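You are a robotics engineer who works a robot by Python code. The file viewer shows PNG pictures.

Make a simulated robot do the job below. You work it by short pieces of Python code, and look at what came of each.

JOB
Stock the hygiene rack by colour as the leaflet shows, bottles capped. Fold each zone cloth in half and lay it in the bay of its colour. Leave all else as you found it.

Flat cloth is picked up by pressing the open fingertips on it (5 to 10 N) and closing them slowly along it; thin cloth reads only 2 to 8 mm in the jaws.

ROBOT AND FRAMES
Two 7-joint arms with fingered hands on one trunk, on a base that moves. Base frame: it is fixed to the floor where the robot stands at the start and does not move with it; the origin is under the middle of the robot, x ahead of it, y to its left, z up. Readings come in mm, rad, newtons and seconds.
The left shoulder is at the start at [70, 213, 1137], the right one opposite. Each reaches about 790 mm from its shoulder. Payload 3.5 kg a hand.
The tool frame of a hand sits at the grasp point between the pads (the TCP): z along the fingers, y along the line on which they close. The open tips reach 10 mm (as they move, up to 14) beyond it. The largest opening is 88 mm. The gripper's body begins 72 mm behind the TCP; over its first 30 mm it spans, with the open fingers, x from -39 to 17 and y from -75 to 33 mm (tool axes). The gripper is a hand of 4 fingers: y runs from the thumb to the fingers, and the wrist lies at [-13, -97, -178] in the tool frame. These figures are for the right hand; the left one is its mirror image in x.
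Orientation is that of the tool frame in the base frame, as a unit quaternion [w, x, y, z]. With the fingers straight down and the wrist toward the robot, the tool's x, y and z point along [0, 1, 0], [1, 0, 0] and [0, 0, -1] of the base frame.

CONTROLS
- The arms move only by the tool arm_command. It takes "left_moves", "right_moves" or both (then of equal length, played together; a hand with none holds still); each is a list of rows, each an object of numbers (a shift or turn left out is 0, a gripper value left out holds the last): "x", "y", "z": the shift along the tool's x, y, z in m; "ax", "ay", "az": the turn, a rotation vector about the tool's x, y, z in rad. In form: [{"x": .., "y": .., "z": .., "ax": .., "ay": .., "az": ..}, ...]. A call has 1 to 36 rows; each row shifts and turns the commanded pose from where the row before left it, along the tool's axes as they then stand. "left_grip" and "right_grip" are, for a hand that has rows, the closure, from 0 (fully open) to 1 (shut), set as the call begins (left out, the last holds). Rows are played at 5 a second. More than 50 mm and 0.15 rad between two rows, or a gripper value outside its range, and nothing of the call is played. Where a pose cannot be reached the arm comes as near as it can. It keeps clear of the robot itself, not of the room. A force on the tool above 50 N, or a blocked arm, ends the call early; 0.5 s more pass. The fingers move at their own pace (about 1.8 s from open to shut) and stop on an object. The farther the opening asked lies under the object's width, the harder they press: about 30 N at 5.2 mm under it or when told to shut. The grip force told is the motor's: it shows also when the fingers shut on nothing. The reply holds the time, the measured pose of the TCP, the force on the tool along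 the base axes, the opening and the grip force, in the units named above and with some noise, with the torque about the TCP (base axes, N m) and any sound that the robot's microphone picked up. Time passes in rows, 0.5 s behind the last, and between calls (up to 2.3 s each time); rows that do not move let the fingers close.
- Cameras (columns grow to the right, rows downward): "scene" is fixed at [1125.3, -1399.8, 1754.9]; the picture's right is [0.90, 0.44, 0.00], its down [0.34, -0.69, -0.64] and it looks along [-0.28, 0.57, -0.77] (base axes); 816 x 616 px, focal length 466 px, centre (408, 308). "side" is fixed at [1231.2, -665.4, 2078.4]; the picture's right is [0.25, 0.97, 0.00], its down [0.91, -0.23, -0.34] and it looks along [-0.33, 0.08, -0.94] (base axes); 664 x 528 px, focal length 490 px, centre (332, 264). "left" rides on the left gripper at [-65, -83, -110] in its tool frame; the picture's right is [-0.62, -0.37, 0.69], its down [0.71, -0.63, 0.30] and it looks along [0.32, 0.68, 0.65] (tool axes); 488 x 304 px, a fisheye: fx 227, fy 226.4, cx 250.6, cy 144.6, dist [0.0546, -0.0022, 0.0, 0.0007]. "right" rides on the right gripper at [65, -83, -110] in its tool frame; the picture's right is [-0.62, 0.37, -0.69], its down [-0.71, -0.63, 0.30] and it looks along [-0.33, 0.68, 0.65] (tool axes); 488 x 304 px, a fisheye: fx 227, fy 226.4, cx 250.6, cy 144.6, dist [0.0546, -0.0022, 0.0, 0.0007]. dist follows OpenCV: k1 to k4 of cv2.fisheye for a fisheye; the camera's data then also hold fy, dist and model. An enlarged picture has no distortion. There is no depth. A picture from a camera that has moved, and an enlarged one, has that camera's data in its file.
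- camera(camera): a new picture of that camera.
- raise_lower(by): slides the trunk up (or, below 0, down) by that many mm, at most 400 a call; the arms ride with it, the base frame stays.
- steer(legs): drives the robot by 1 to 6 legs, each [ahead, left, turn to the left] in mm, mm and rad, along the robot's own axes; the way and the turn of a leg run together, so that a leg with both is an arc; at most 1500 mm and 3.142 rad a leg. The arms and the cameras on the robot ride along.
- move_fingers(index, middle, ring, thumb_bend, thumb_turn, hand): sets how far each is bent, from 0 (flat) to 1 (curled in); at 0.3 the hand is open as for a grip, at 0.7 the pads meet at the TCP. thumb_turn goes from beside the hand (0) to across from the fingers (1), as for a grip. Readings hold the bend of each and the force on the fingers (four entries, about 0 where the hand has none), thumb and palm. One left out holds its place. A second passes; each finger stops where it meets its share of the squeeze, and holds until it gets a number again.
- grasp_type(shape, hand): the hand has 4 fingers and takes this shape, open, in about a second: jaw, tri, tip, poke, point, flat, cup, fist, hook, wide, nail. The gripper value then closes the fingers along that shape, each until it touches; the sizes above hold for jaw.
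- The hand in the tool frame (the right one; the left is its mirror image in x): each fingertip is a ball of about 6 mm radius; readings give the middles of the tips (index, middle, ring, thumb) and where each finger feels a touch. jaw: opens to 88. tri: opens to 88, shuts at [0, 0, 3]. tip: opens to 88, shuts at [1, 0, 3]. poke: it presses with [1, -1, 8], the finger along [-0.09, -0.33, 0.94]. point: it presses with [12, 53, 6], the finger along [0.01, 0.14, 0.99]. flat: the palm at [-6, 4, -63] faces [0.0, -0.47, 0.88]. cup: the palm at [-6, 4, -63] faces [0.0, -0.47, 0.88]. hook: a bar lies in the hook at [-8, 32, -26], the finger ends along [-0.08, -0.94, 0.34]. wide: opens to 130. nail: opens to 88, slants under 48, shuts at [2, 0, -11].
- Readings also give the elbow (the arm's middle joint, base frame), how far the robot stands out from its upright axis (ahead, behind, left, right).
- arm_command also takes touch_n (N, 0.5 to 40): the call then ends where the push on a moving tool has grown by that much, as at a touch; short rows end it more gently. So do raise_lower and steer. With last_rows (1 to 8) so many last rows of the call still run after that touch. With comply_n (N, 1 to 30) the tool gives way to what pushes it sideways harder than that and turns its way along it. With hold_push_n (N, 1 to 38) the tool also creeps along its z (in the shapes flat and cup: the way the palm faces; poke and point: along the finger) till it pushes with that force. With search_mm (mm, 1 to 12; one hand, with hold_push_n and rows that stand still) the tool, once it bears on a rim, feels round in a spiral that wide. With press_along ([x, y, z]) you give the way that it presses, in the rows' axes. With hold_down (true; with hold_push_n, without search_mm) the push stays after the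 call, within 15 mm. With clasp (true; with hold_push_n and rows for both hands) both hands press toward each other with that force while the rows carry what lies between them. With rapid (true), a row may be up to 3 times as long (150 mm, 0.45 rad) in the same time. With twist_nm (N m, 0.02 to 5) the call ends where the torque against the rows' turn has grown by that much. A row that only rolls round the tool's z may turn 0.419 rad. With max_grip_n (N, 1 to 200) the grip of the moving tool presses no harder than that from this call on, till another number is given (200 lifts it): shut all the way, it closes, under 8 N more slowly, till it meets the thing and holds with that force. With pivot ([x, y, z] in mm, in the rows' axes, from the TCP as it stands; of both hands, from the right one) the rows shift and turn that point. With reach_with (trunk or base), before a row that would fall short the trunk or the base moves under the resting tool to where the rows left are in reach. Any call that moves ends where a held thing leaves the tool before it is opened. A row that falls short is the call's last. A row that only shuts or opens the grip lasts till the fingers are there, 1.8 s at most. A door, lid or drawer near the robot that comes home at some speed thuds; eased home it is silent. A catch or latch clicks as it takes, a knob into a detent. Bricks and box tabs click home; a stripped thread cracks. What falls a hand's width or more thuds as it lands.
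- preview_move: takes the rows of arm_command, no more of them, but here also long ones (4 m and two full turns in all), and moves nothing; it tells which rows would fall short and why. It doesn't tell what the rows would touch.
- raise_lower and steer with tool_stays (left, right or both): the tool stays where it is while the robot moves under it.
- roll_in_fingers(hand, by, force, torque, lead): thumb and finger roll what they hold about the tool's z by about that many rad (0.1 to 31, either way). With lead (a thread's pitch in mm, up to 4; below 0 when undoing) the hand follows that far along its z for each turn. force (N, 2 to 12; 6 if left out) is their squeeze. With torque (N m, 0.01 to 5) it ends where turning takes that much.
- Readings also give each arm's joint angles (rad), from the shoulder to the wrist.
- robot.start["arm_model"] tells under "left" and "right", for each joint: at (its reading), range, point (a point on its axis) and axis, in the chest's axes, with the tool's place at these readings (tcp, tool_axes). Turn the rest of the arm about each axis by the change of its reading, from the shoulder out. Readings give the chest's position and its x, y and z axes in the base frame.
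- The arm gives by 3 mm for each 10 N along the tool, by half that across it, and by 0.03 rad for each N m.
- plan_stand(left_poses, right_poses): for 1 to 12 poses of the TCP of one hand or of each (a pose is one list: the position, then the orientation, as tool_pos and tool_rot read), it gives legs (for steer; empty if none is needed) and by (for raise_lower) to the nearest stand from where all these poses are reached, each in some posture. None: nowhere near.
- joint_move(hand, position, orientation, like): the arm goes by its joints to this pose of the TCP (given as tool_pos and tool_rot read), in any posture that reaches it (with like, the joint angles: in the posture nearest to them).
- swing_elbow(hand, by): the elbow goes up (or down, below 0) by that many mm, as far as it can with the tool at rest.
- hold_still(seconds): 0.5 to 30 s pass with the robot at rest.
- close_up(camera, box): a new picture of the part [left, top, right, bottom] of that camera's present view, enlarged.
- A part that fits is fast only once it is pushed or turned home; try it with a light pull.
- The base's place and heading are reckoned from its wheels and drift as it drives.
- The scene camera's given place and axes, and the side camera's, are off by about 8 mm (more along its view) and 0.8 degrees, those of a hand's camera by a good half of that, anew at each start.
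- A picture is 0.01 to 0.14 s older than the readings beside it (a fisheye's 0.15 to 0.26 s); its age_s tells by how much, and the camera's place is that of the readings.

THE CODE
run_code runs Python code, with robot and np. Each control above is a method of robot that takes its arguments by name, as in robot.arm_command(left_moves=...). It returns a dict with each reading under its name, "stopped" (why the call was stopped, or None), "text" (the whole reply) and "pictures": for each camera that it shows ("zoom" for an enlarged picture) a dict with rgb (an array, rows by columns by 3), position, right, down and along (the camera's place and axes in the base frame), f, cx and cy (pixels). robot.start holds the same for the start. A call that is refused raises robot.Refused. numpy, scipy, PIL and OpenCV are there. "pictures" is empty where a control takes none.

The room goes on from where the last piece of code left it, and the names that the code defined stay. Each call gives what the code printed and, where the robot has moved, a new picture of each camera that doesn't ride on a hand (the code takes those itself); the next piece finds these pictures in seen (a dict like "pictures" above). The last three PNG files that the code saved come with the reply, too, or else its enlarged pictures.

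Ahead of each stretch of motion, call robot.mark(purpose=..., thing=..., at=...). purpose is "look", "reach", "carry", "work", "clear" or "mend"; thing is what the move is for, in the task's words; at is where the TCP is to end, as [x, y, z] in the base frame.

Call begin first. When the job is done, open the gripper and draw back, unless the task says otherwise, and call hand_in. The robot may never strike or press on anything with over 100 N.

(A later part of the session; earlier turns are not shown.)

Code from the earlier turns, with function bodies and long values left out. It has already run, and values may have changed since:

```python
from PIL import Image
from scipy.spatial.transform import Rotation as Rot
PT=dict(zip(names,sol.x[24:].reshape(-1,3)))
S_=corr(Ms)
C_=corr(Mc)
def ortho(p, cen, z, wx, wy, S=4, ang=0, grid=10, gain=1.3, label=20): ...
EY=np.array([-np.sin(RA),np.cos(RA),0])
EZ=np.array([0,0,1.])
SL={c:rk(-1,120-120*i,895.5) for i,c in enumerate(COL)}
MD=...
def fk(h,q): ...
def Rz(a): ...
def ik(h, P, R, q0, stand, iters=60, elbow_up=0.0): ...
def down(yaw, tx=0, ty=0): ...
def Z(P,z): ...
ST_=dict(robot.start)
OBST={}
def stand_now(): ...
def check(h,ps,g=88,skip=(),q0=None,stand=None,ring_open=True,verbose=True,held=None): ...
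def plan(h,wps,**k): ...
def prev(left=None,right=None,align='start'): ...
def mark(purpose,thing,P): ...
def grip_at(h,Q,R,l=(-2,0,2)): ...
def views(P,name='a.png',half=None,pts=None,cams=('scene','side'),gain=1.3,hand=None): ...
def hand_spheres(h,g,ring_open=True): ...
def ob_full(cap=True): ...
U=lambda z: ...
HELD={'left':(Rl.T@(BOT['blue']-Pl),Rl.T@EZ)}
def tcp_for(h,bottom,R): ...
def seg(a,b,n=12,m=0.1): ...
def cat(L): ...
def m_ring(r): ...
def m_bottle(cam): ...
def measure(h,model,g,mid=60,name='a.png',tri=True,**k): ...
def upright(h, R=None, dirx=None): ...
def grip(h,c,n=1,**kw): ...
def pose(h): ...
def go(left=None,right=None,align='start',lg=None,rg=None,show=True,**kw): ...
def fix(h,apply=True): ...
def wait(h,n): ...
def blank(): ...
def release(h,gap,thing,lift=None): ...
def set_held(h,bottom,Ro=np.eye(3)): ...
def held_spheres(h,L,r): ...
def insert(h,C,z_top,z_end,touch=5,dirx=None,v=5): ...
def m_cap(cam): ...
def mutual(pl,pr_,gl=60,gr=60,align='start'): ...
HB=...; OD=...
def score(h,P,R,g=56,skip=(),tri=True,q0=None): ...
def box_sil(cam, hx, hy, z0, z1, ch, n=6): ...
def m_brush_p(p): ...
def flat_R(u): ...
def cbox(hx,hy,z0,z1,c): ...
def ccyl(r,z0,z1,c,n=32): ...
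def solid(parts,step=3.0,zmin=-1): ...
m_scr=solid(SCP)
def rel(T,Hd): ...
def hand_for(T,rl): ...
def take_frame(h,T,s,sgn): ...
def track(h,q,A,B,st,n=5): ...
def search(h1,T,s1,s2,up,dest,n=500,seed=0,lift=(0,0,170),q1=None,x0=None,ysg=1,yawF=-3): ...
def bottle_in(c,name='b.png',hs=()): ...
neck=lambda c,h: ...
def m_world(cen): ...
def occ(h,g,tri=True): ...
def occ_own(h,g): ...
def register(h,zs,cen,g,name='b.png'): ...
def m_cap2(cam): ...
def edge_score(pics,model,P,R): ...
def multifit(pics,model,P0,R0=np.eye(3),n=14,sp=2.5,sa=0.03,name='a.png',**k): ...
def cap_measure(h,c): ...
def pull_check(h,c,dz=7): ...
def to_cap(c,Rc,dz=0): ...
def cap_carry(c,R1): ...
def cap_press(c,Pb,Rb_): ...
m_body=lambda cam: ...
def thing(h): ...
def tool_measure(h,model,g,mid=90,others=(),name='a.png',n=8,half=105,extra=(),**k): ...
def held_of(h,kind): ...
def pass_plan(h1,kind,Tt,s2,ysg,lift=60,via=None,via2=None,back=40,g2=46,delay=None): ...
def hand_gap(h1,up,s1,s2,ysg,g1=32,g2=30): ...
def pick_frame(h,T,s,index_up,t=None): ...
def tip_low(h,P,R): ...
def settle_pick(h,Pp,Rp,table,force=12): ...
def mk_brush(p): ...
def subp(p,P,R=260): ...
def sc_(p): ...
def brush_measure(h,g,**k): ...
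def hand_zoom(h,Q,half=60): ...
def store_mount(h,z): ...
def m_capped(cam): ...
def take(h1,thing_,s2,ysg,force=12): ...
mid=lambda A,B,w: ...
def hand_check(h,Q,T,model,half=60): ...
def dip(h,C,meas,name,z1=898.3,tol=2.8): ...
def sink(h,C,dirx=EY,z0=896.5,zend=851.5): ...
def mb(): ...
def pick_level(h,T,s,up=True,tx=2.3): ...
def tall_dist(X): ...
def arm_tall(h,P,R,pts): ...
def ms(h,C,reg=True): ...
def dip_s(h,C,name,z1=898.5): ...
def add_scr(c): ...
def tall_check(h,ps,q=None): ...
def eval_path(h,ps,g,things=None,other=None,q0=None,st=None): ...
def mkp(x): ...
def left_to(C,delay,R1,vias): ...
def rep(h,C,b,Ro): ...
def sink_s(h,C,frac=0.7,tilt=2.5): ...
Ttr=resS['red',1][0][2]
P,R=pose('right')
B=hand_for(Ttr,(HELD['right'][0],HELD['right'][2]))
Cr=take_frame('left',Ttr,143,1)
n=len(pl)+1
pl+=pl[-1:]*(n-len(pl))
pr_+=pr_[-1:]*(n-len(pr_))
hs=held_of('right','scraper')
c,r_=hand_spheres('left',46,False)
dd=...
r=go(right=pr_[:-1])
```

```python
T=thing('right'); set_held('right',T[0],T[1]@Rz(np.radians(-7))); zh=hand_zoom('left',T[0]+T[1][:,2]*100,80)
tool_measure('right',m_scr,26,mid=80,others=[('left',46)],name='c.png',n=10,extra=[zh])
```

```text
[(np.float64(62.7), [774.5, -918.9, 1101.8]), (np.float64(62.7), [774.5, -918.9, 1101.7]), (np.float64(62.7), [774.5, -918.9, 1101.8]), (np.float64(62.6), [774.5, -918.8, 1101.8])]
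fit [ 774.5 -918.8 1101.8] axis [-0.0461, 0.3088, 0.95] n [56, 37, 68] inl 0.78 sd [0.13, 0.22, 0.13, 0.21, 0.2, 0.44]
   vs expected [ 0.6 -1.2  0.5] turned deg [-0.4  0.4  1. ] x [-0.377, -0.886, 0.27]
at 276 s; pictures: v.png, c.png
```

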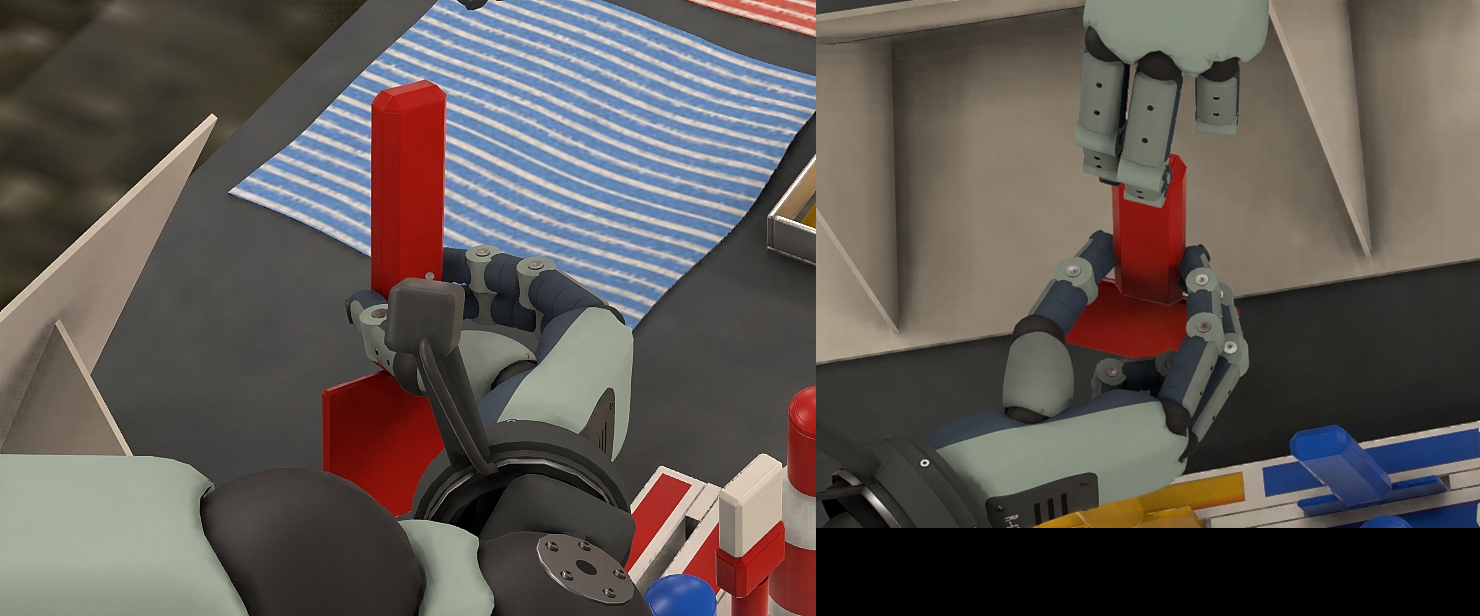

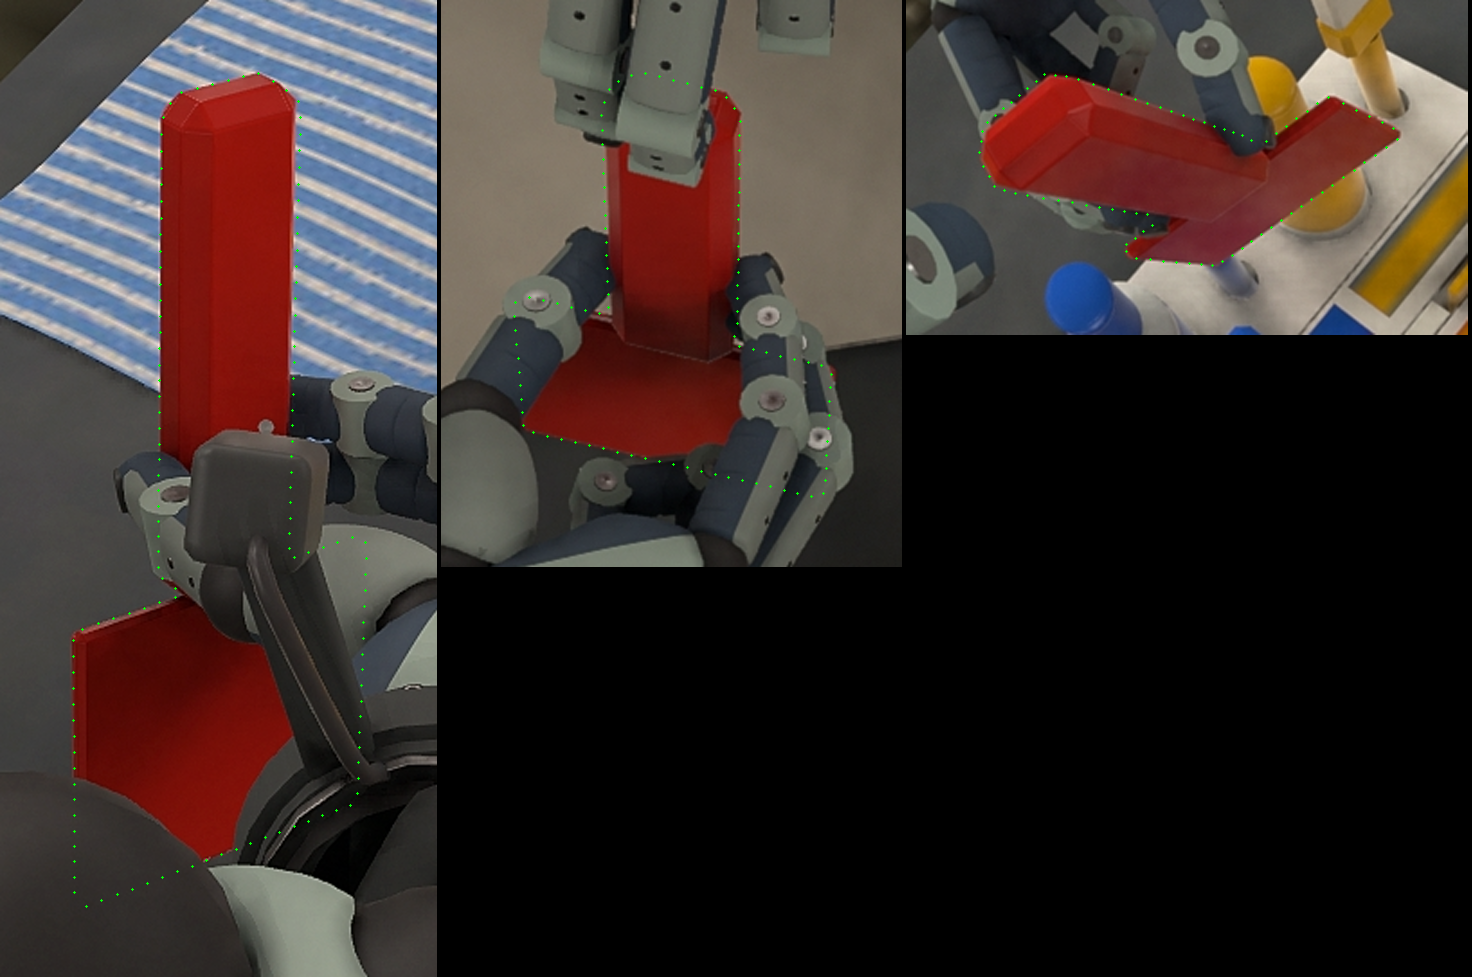

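```python
T=thing('right'); Cc=take_frame('left',T,143,1); Cc=(grip_at('left',T[0]+T[1][:,2]*143,Cc[1],(0.5,-1,3)),Cc[1])
ps=plan('left',[(Cc[0]-Cc[1][:,2]*22,Cc[1],20),(Cc[0],Cc[1],10)],w=1.5); r=prev(left=ps); assert r['text'].startswith('every row')
mark('reach','red scraper',Cc[0]); go(left=ps)
r=grip('left',1,n=10,max_grip_n=15); print(ST_['right_finger forces']); set_held('left',*T)
views(T[0]+T[1][:,2]*130,half=80); zh=hand_check('left',T[0]+T[1][:,2]*130,T,m_scr)
```

```text
preview: every row is in reach
left 
t 277.8 stopped: None {}
   left at [ 769.4 -873.7 1240.7] off [ 1.5 -0.2  0.4] 0.26 deg F [0.1, 0.1, 0.4] gap 45.0 ff [0.0, 0.1, 0.1, 0.0, 0.0, 0.0] elbow [ 633.7 -519.9 1447.9] q [2.313, 0.536, 1.503, 2.201, 1.086, 0.089, 0.007]
t 281.6 stopped: None {}
   left at [ 769.7 -873.7 1240.7] off [0.8 0.1 0. ] 0.18 deg F [-0.2, -0.2, -0.1] gap 8.4 ff [7.4, 6.8, 0.1, 0.0, 14.5, 0.1] elbow [ 633.7 -519.9 1447.9] q [2.313, 0.536, 1.503, 2.203, 1.086, 0.089, 0.009]
   tips [[-7.3, 9.2, 3.3], [7.7, 8.7, 3.2], [21.3, -4.5, -54.5], [0.7, -11.7, 2.1]] touch [[-7.6, 6.1, 3.7], [7.9, 4.9, 2.4], None, [-0.1, -8.0, 1.8]]
[7.8, 8.6, 0.1, 0.0, 16.2, 0.0]
at 282 s; pictures: scene, side, a.png, b.png
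```

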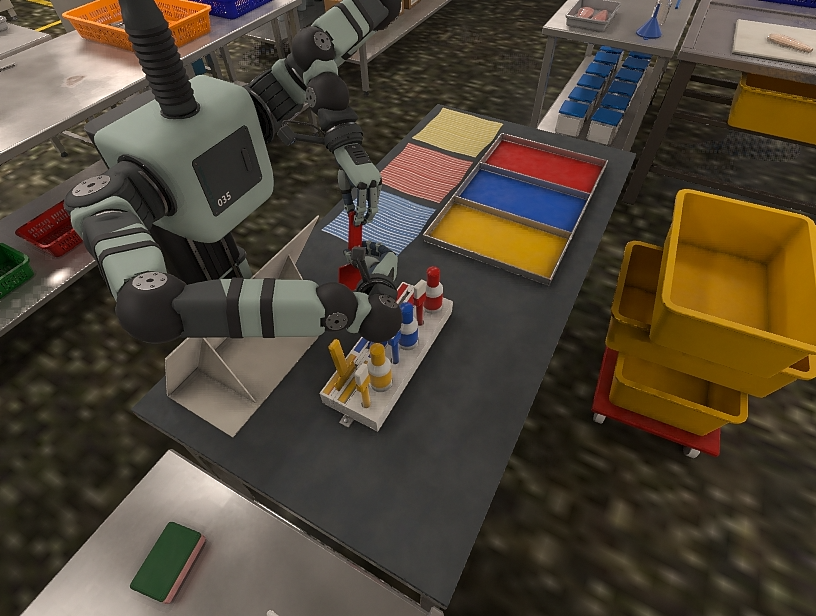

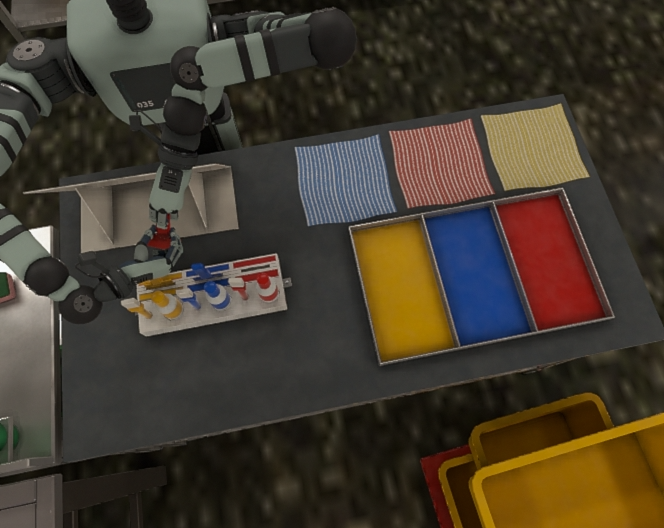

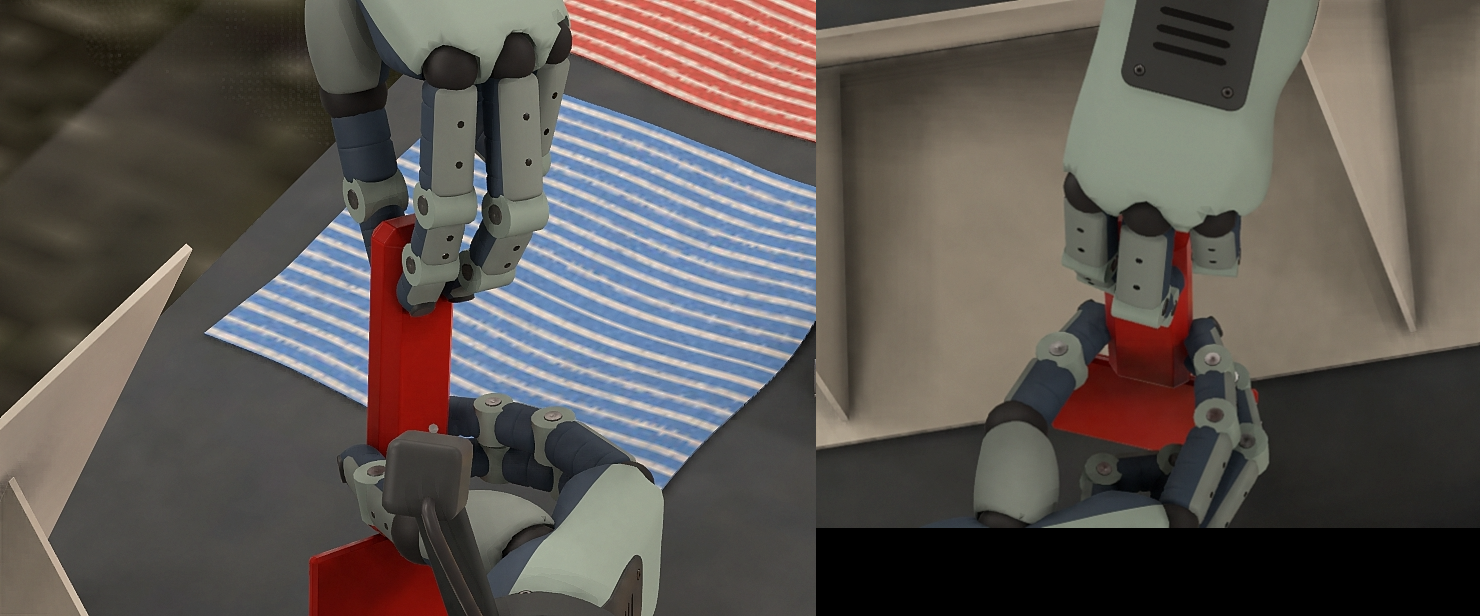

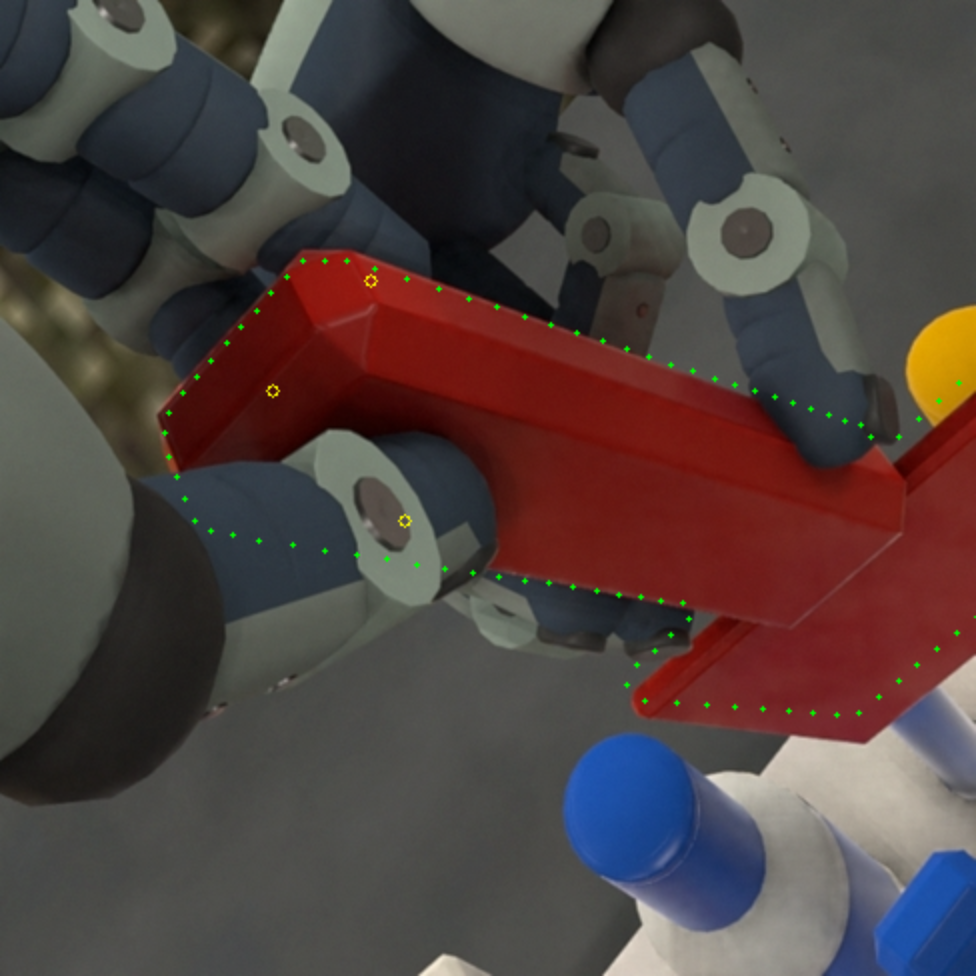

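```python
r=release('right',46,'red scraper'); print(ST_['left_finger forces'],ST_['left_finger_gap'],ST_['stands out'],ST_['trunk travel left (down, up)'],ST_['chest position'])
T=thing('left'); zh=hand_zoom('left',T[0]+T[1][:,2]*70,80)
tool_measure('left',m_scr,16,mid=80,others=[('right',46)],name='c.png',n=8,extra=[zh])
print(PT.keys())
im=ortho(S_,(790,-180),853,760,900,S=2,grid=50,label=100); Image.fromarray(im).save('a.png')
im=ortho(C_,(790,-180),853,760,900,S=2,grid=50,label=100); Image.fromarray(im).save('b.png')
```

```text
t 283.2 stopped: None {}
   right at [ 774.  -890.2 1182.9] off [-0.7 -0.1  0.1] 0.13 deg F [0.4, 0.1, 0.3] gap 46.5 ff [0.1, 0.1, 0.0, 0.1, 0.0, 0.0] elbow [  660.  -1200.3  1300.2] q [1.731, 0.524, 1.262, 1.321, 0.4, -1.354, -0.428]
[7.5, 7.2, 0.1, 0.0, 14.7, 0.0] 9.0 [625.0, 265.0, 397.0, 411.0] [-831.0, 9.0] [341.5, -841.7, 1266.8]
[(np.float64(63.3), [771.7, -917.3, 1100.9]), (np.float64(63.3), [771.7, -917.3, 1100.9]), (np.float64(63.3), [771.7, -917.3, 1100.9]), (np.float64(63.3), [771.7, -917.3, 1100.9])]
fit [ 771.7 -917.3 1100.9] axis [-0.0164, 0.2988, 0.9542] n [53, 32, 87] inl 0.77 sd [0.12, 0.17, 0.11, 0.15, 0.18, 0.35]
   vs expected [-3.   1.4 -0.8] turned deg [ 0.6  1.2 -1.8] x [-0.399, -0.877, 0.268]
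dict_keys(['tab0', 'y0', 'y1', 'y2', 'y3', 'r0', 'r1', 'r2', 'r3', 'b0', 'b1', 'b2', 'b3', 't0', 't1', 't3', 'st0', 'rs0', 'rs1', 'rs2', 'rs3', 'ys0', 'ys1', 'ys3', 'bs0', 'bs1', 'bs2', 'bs3', 'Rnnl', 'Rnnr', 'Rnfr', 'Rnfl', 'Rfnl', 'Rfnr', 'Rffr', 'Rffl', 'Bnnl', 'Bnnr', 'Bnfr', 'Bnfl', 'Bfnl', 'Bfnr', 'Bffr', 'Bffl'])
at 283 s; pictures: scene, side, c.png, a.png, b.png
```

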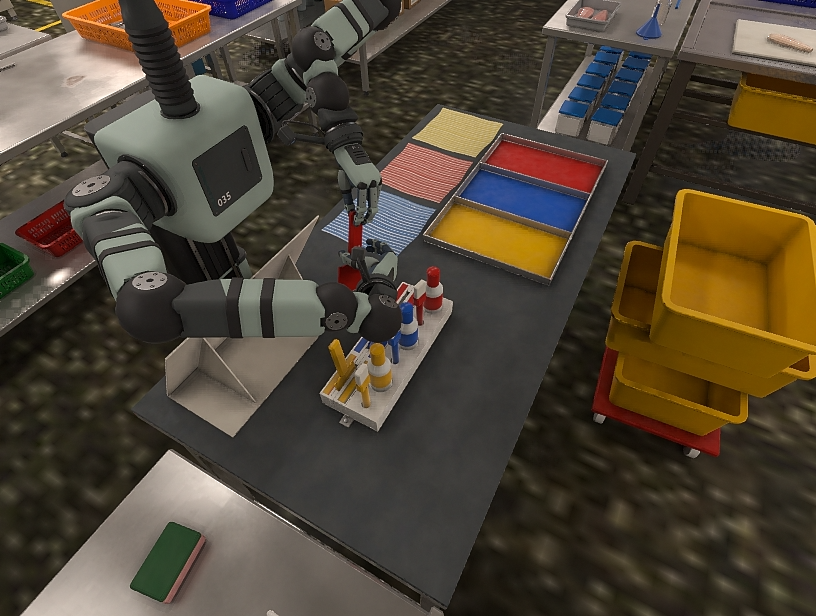

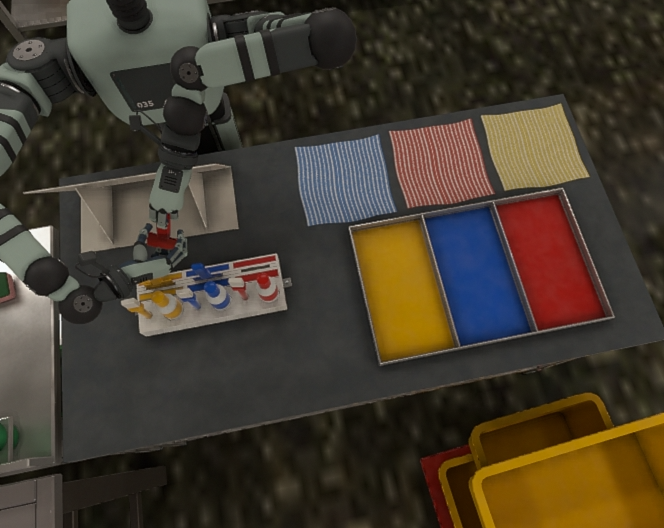

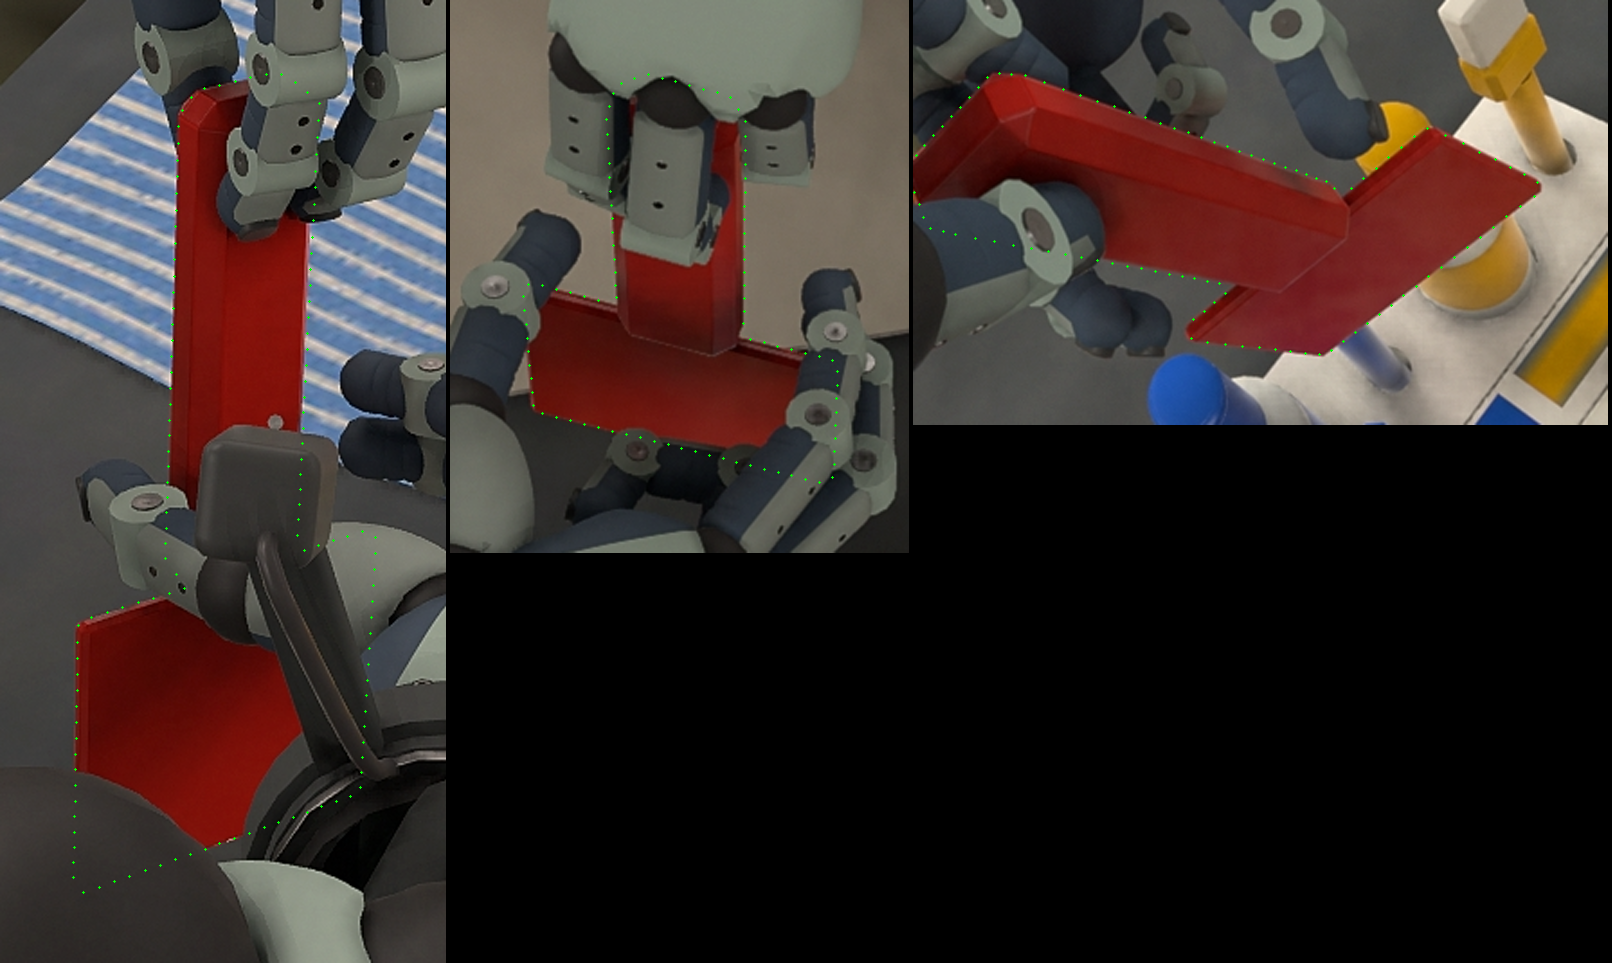

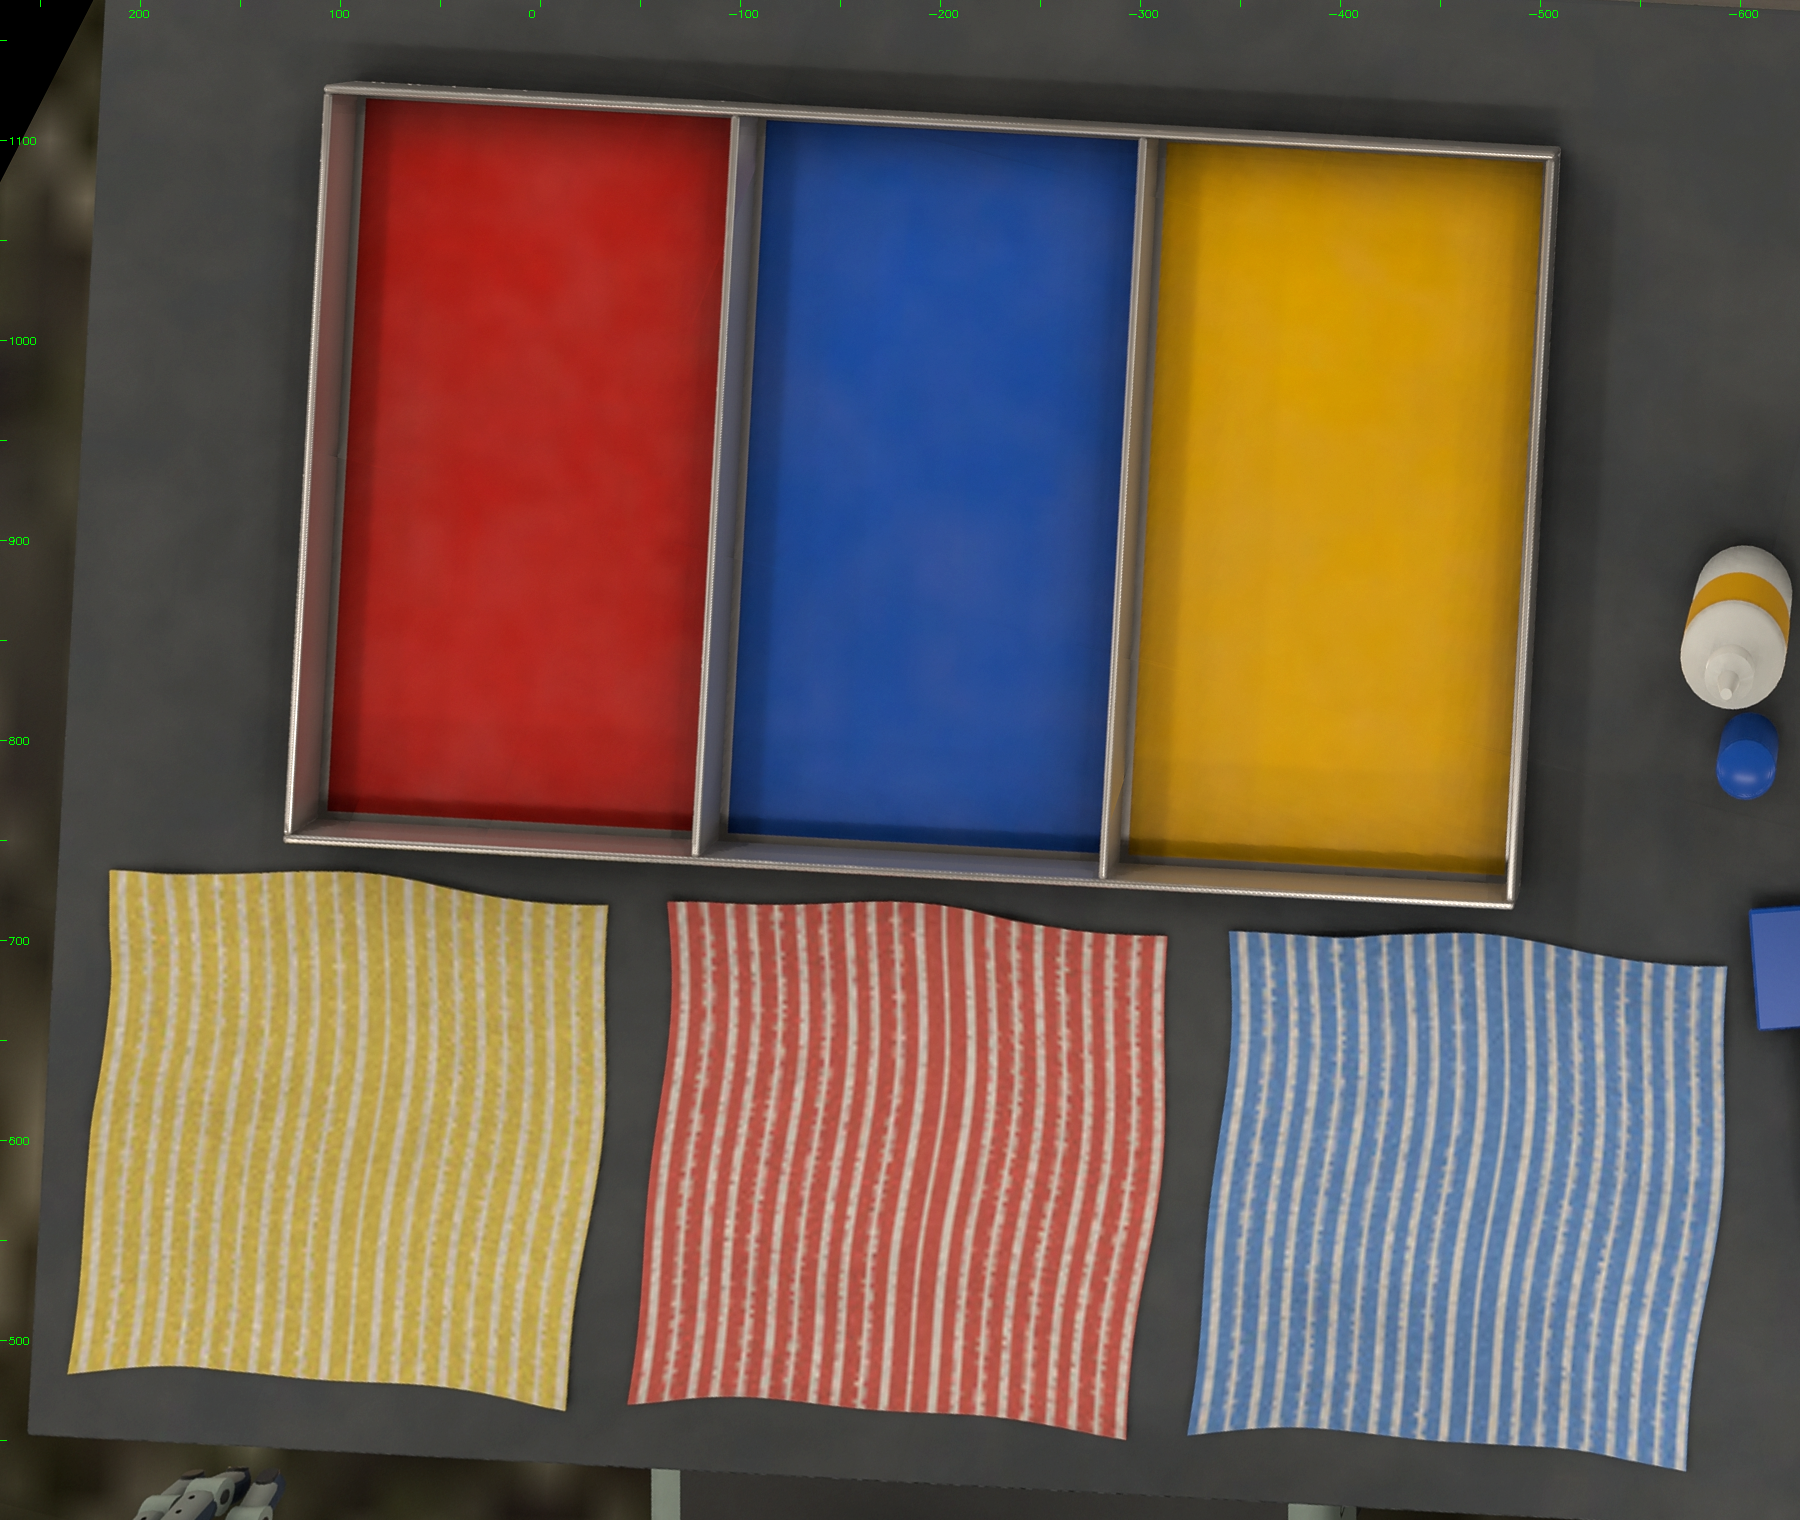

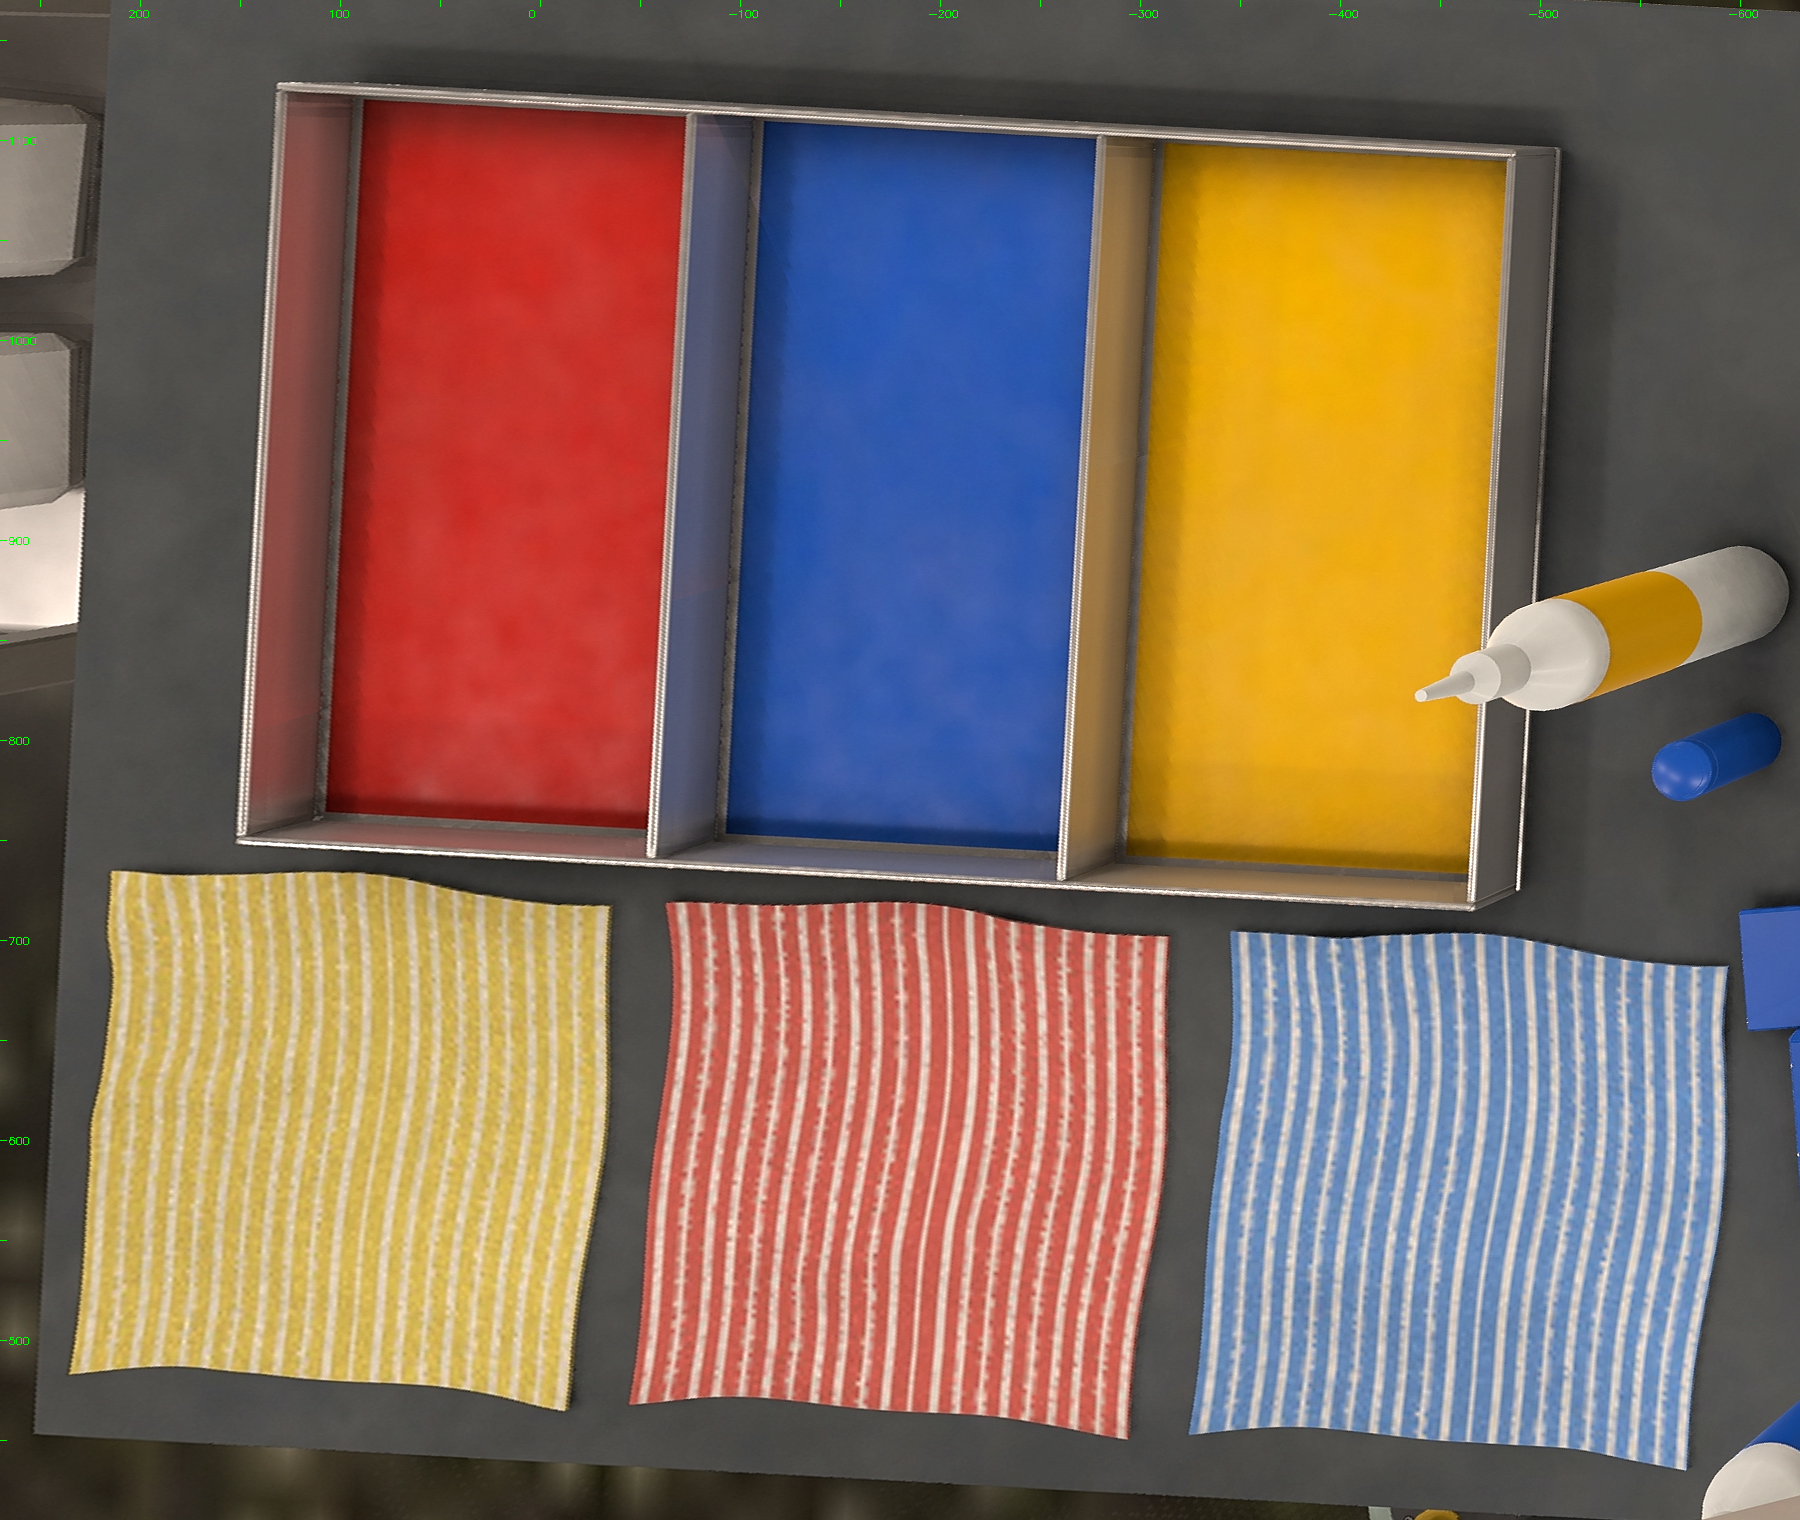

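```python
import inspect,time
for h in ('left','right'):
    P,R=pose(h); print(h,P,np.round(R,2).T.tolist(),ST_[h+'_joint angles'],ST_[h+'_elbow'])
print(stand_now(),thing('left'))
print(OBST.keys())
```

```text
left [ 769.9 -873.7 1240.6] [[0.38, 0.89, -0.27], [0.92, -0.35, 0.16], [0.05, -0.31, -0.95]] [2.313, 0.534, 1.503, 2.203, 1.086, 0.089, 0.009] [628.1, -520.8, 1447.7]
right [ 774.  -890.2 1182.9] [[-0.06, 0.31, 0.95], [0.39, 0.88, -0.27], [-0.92, 0.36, -0.17]] [1.731, 0.524, 1.262, 1.321, 0.4, -1.354, -0.428] [649.8, -1201.4, 1300.0]
(np.float64(349.2320154608973), np.float64(-842.7378751670134), np.float64(-0.0562362501559362), np.float64(1267.0216101556616)) (array([ 771.7, -917.3, 1100.9]), array([[-0.4,  0.9, -0. ],
       [-0.9, -0.4,  0.3],
       [ 0.3,  0.1,  1. ]]))
dict_keys(['bottle blue', 'bottle yellow', 'bottle red', 'brush blue', 'brush red', 'brush yellow', 'scraper blue', 'scraper yellow'])
at 283 s; pictures: none, as the robot has not moved
```

```python
for h in ('left','right'):
    p,r,pts,axs=fk(h,np.array(ST_[h+'_joint angles'])); print(h,np.round(pts).tolist(),np.round(MD[h]['rng'],2).tolist())
print({k:v for k,v in ST_.items() if 'stands' in k or 'out' in k})
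CLO={c:np.array([PT[c[0]+str(i)] for i in range(4)]) for c in ('yellow','red','blue')}
for c in CLO: print(c,np.round(CLO[c]).tolist())
print(OD,HB)
```

```text
left [[67.0, 147.0, 0.0], [67.0, 214.0, -0.0], [123.0, 260.0, 52.0], [266.0, 340.0, 181.0], [280.0, 117.0, 176.0], [320.0, 87.0, 124.0], [355.0, 64.0, 87.0]] [[-1.15, 2.97], [-0.4, 2.57], [-2.57, 2.57], [0.03, 2.51], [-1.47, 1.47], [-2.01, 2.01], [-3.0, 3.0]]
right [[67.0, -144.0, 0.0], [67.0, -211.0, 1.0], [143.0, -256.0, 13.0], [334.0, -335.0, 36.0], [513.0, -205.0, 1.0], [561.0, -168.0, -38.0], [531.0, -125.0, -55.0]] [[-1.15, 2.97], [-0.4, 2.57], [-2.57, 2.57], [0.03, 2.51], [-1.47, 1.47], [-2.01, 2.01], [-3.0, 3.0]]
{'stands out': [625.0, 265.0, 397.0, 411.0], "left joints allow a turn about the tool's z of": [3.665, -1.745], "right joints allow a turn about the tool's z of": [1.571, -0.698]}
yellow [[483.0, 237.0, 852.0], [735.0, 216.0, 852.0], [717.0, -33.0, 852.0], [465.0, -12.0, 853.0]]
red [[467.0, -43.0, 852.0], [719.0, -63.0, 853.0], [702.0, -313.0, 852.0], [450.0, -293.0, 852.0]]
blue [[452.0, -323.0, 852.0], [704.0, -344.0, 852.0], [687.0, -593.0, 852.0], [434.0, -572.0, 852.0]]
[7.8 0.  0.2 0. ] {'left': array([-1.1,  0.8,  1.4]), 'right': array([-1.4,  0.7,  1.3])}
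at 283 s; pictures: none, as the robot has not moved
```

```python
def cframe(Q):
    C=Q.mean(0); ex=U(Q[1]-Q[0]+Q[2]-Q[3]); ex[2]=0; ex=U(ex); return C,ex,np.cross(EZ,ex)
TY=np.radians(-3.0); TX_=np.array([np.cos(TY),np.sin(TY),0]); TY_=np.cross(EZ,TX_)
BAY={'red':np.array([760,11.5,853.]),'blue':np.array([748.5,-188.5,853.]),'yellow':np.array([738,-389.5,853.])}  # near-end middles
def best_ik(h,P,R,st,seeds):
    out=[]
    for q0 in seeds:
        q,e,pts=ik(h,P,R,q0,st,iters=80); out.append((e,q,pts))
    return min(out,key=lambda o:round(o[0])-np.min(np.abs(o[1][:,None]-MD[h]['rng'])))
seeds=[np.array(s) for s in ([1.5,0.6,1.2,1.6,0.5,-0.3,0],[1.0,0.5,0.8,1.5,0.5,0,0],[1.8,0.9,1.3,1.8,0.8,0,0])]
for zc in (1267,1200,1137):
  for xr in (250,300,350,400,450,500,550,600):
    row=[]
    for h,yaw in (('left',-90),('right',90)):
        for z in (862,1000):
            e,q,pts=best_ik(h,np.array([xr,0,z]),down(yaw),(0,0,0,zc),seeds)
            row.append('%s z%d e%.0f lim%.2f %s'%(h[0],z,e,np.min(np.abs(q[:,None]-MD[h]['rng'])),np.round(q,1).tolist()))
    print(zc,xr,' | '.join(row[:2]))
```

```text
1267 250 l z862 e0 lim0.33 [1.4, 0.5, 1.0, 2.2, 0.3, 0.4, -1.9] | l z1000 e0 lim0.03 [1.7, 0.5, 1.2, 2.5, 0.6, 0.3, -1.4]
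1267 300 l z862 e0 lim0.47 [1.4, 0.5, 1.0, 2.0, 0.3, 0.3, -1.9] | l z1000 e0 lim0.19 [1.8, 0.6, 1.2, 2.3, 0.6, 0.1, -1.5]
1267 350 l z862 e0 lim0.63 [1.5, 0.5, 1.0, 1.9, 0.3, 0.1, -1.9] | l z1000 e0 lim0.37 [1.8, 0.6, 1.1, 2.1, 0.6, -0.0, -1.6]
1267 400 l z862 e0 lim0.79 [1.5, 0.4, 0.9, 1.7, 0.3, -0.1, -1.9] | l z1000 e0 lim0.57 [1.8, 0.5, 1.1, 1.9, 0.5, -0.2, -1.7]
1267 450 l z862 e0 lim0.72 [1.5, 0.3, 0.9, 1.5, 0.3, -0.2, -1.9] | l z1000 e0 lim0.79 [1.8, 0.4, 1.1, 1.7, 0.5, -0.3, -1.7]
1267 500 l z862 e0 lim0.62 [1.5, 0.2, 0.9, 1.2, 0.3, -0.4, -1.9] | l z1000 e0 lim0.74 [1.8, 0.3, 1.0, 1.5, 0.5, -0.5, -1.8]
1267 550 l z862 e0 lim0.48 [1.5, 0.1, 0.8, 0.9, 0.2, -0.7, -1.8] | l z1000 e0 lim0.62 [1.8, 0.2, 0.9, 1.2, 0.4, -0.7, -1.8]
1267 600 l z862 e15 lim0.32 [1.3, -0.1, 0.7, 0.4, -0.0, -0.9, -1.6] | l z1000 e0 lim0.44 [1.7, 0.0, 0.9, 0.8, 0.3, -0.9, -1.8]
1200 250 l z862 e0 lim0.16 [1.5, 0.5, 1.1, 2.4, 0.5, 0.4, -1.7] | l z1000 e17 lim0.03 [1.3, 0.5, 2.1, 2.5, 1.4, 0.1, -1.2]
1200 300 l z862 e0 lim0.31 [1.6, 0.5, 1.1, 2.2, 0.5, 0.2, -1.7] | l z1000 e0 lim0.14 [1.9, 0.6, 1.3, 2.4, 0.7, -0.0, -1.3]
1200 350 l z862 e0 lim0.48 [1.6, 0.5, 1.0, 2.0, 0.5, 0.1, -1.8] | l z1000 e0 lim0.33 [1.9, 0.6, 1.2, 2.2, 0.7, -0.1, -1.5]
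1200 400 l z862 e0 lim0.67 [1.7, 0.5, 1.0, 1.8, 0.4, -0.1, -1.8] | l z1000 e0 lim0.53 [1.9, 0.5, 1.2, 2.0, 0.6, -0.3, -1.6]
1200 450 l z862 e0 lim0.78 [1.7, 0.4, 1.0, 1.6, 0.4, -0.2, -1.8] | l z1000 e0 lim0.75 [1.9, 0.5, 1.1, 1.8, 0.6, -0.4, -1.6]
1200 500 l z862 e0 lim0.69 [1.7, 0.3, 0.9, 1.4, 0.4, -0.4, -1.8] | l z1000 e0 lim0.77 [1.9, 0.4, 1.1, 1.5, 0.5, -0.5, -1.7]
1200 550 l z862 e0 lim0.56 [1.6, 0.2, 0.9, 1.1, 0.3, -0.6, -1.8] | l z1000 e0 lim0.64 [1.9, 0.2, 1.0, 1.2, 0.5, -0.7, -1.7]
1200 600 l z862 e0 lim0.37 [1.5, -0.0, 0.7, 0.6, 0.1, -0.9, -1.7] | l z1000 e0 lim0.47 [1.8, 0.1, 0.8, 0.8, 0.3, -1.0, -1.7]
1137 250 l z862 e0 lim0.04 [1.7, 0.5, 1.2, 2.5, 0.6, 0.3, -1.4] | l z1000 e14 lim0.03 [1.5, 0.4, 2.2, 2.5, 1.4, -0.2, -1.0]
1137 300 l z862 e0 lim0.20 [1.7, 0.6, 1.2, 2.3, 0.6, 0.2, -1.5] | l z1000 e0 lim0.15 [2.1, 0.6, 1.4, 2.4, 0.7, -0.2, -1.2]
1137 350 l z862 e0 lim0.38 [1.8, 0.5, 1.1, 2.1, 0.6, 0.0, -1.6] | l z1000 e0 lim0.34 [2.1, 0.6, 1.3, 2.2, 0.7, -0.3, -1.4]
1137 400 l z862 e0 lim0.58 [1.8, 0.5, 1.1, 1.9, 0.5, -0.1, -1.7] | l z1000 e0 lim0.54 [2.1, 0.6, 1.3, 2.0, 0.7, -0.4, -1.5]
1137 450 l z862 e0 lim0.79 [1.8, 0.4, 1.1, 1.7, 0.5, -0.3, -1.7] | l z1000 e0 lim0.76 [2.1, 0.5, 1.2, 1.7, 0.7, -0.5, -1.6]
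1137 500 l z862 e0 lim0.74 [1.8, 0.3, 1.0, 1.5, 0.4, -0.5, -1.8] | l z1000 e0 lim0.77 [2.0, 0.4, 1.1, 1.5, 0.6, -0.7, -1.7]
1137 550 l z862 e0 lim0.61 [1.8, 0.2, 0.9, 1.2, 0.4, -0.6, -1.8] | l z1000 e0 lim0.64 [2.0, 0.2, 1.0, 1.2, 0.6, -0.8, -1.7]
1137 600 l z862 e0 lim0.44 [1.7, 0.0, 0.8, 0.7, 0.3, -0.9, -1.8] | l z1000 e0 lim0.46 [2.0, 0.1, 0.8, 0.8, 0.2, -1.1, -1.5]
at 283 s; pictures: none, as the robot has not moved
```

```python
P,R=pose('right'); pr=plan('right',[(P-R[:,2]*40,R,14),(P-R[:,2]*65+np.array([-10,-35,12]),R,25)],w=1.5)
R1=upright('left',down(-3),dirx=EY); C=SL['red']; Pl,Rl=pose('left')
print(np.round(R1,2).T.tolist(),Rot.from_matrix(Rl.T@R1).magnitude())
pl=wait('left',3)+plan('left',[(tcp_for('left',Z(C+np.array([-4,-40,0]),1062),mid(Rl,R1,0.8)),mid(Rl,R1,0.8),26),(tcp_for('left',Z(C,1020),R1),R1,26),(tcp_for('left',Z(C,935),R1),R1,26),(tcp_for('left',Z(C,907),R1),R1,12)],w=2.5); pl+=pl[-1:]
print(len(pl),len(pr))
check('left',pl,g=16,ring_open=False,held=held_of('left','scraper')); check('right',pr,g=46,ring_open=False); tall_check('left',pl); mutual(pl,pr,16,46)
for P_,R_ in pl[::2]: print(np.round(P_+R_@HELD['left'][0]))
prev(pl,pr)
```

```text
[[0.03, 1.0, 0.0], [1.0, -0.03, 0.03], [0.03, 0.0, -1.0]] 0.46471834904535847
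18 7
left 18 rows; ik err 0.1 arm-stand 94 lim 0.11 {'rack': (11, 17)} q end [2.07, 0.45, 1.12, 2.32, 1.3, 0.47, 0.3]
right 7 rows; ik err 0.0 arm-stand 117 lim 0.33 {} q end [1.78, 0.43, 1.12, 0.95, 0.34, -1.68, -0.44]
tall [(209, 5), (209, 5), (209, 5), (207, 5), (204, 5), (194, 5), (183, 5), (171, 5), (154, 5), (133, 0), (110, 0), (87, 0), (66, 0), (51, 0), (43, 0), (38, 0), (37, 0), (37, 0)]
hand to hand (44, 1)
[ 772. -917. 1101.]
[ 772. -917. 1101.]
[ 775. -891. 1092.]
[ 781. -826. 1071.]
[ 785. -774. 1041.]
[ 787. -753.  996.]
[ 787. -752.  947.]
[ 787. -752.  917.]
[ 787. -752.  907.]
preview: every row is in reach
left
at 283 s; pictures: scene, side
```

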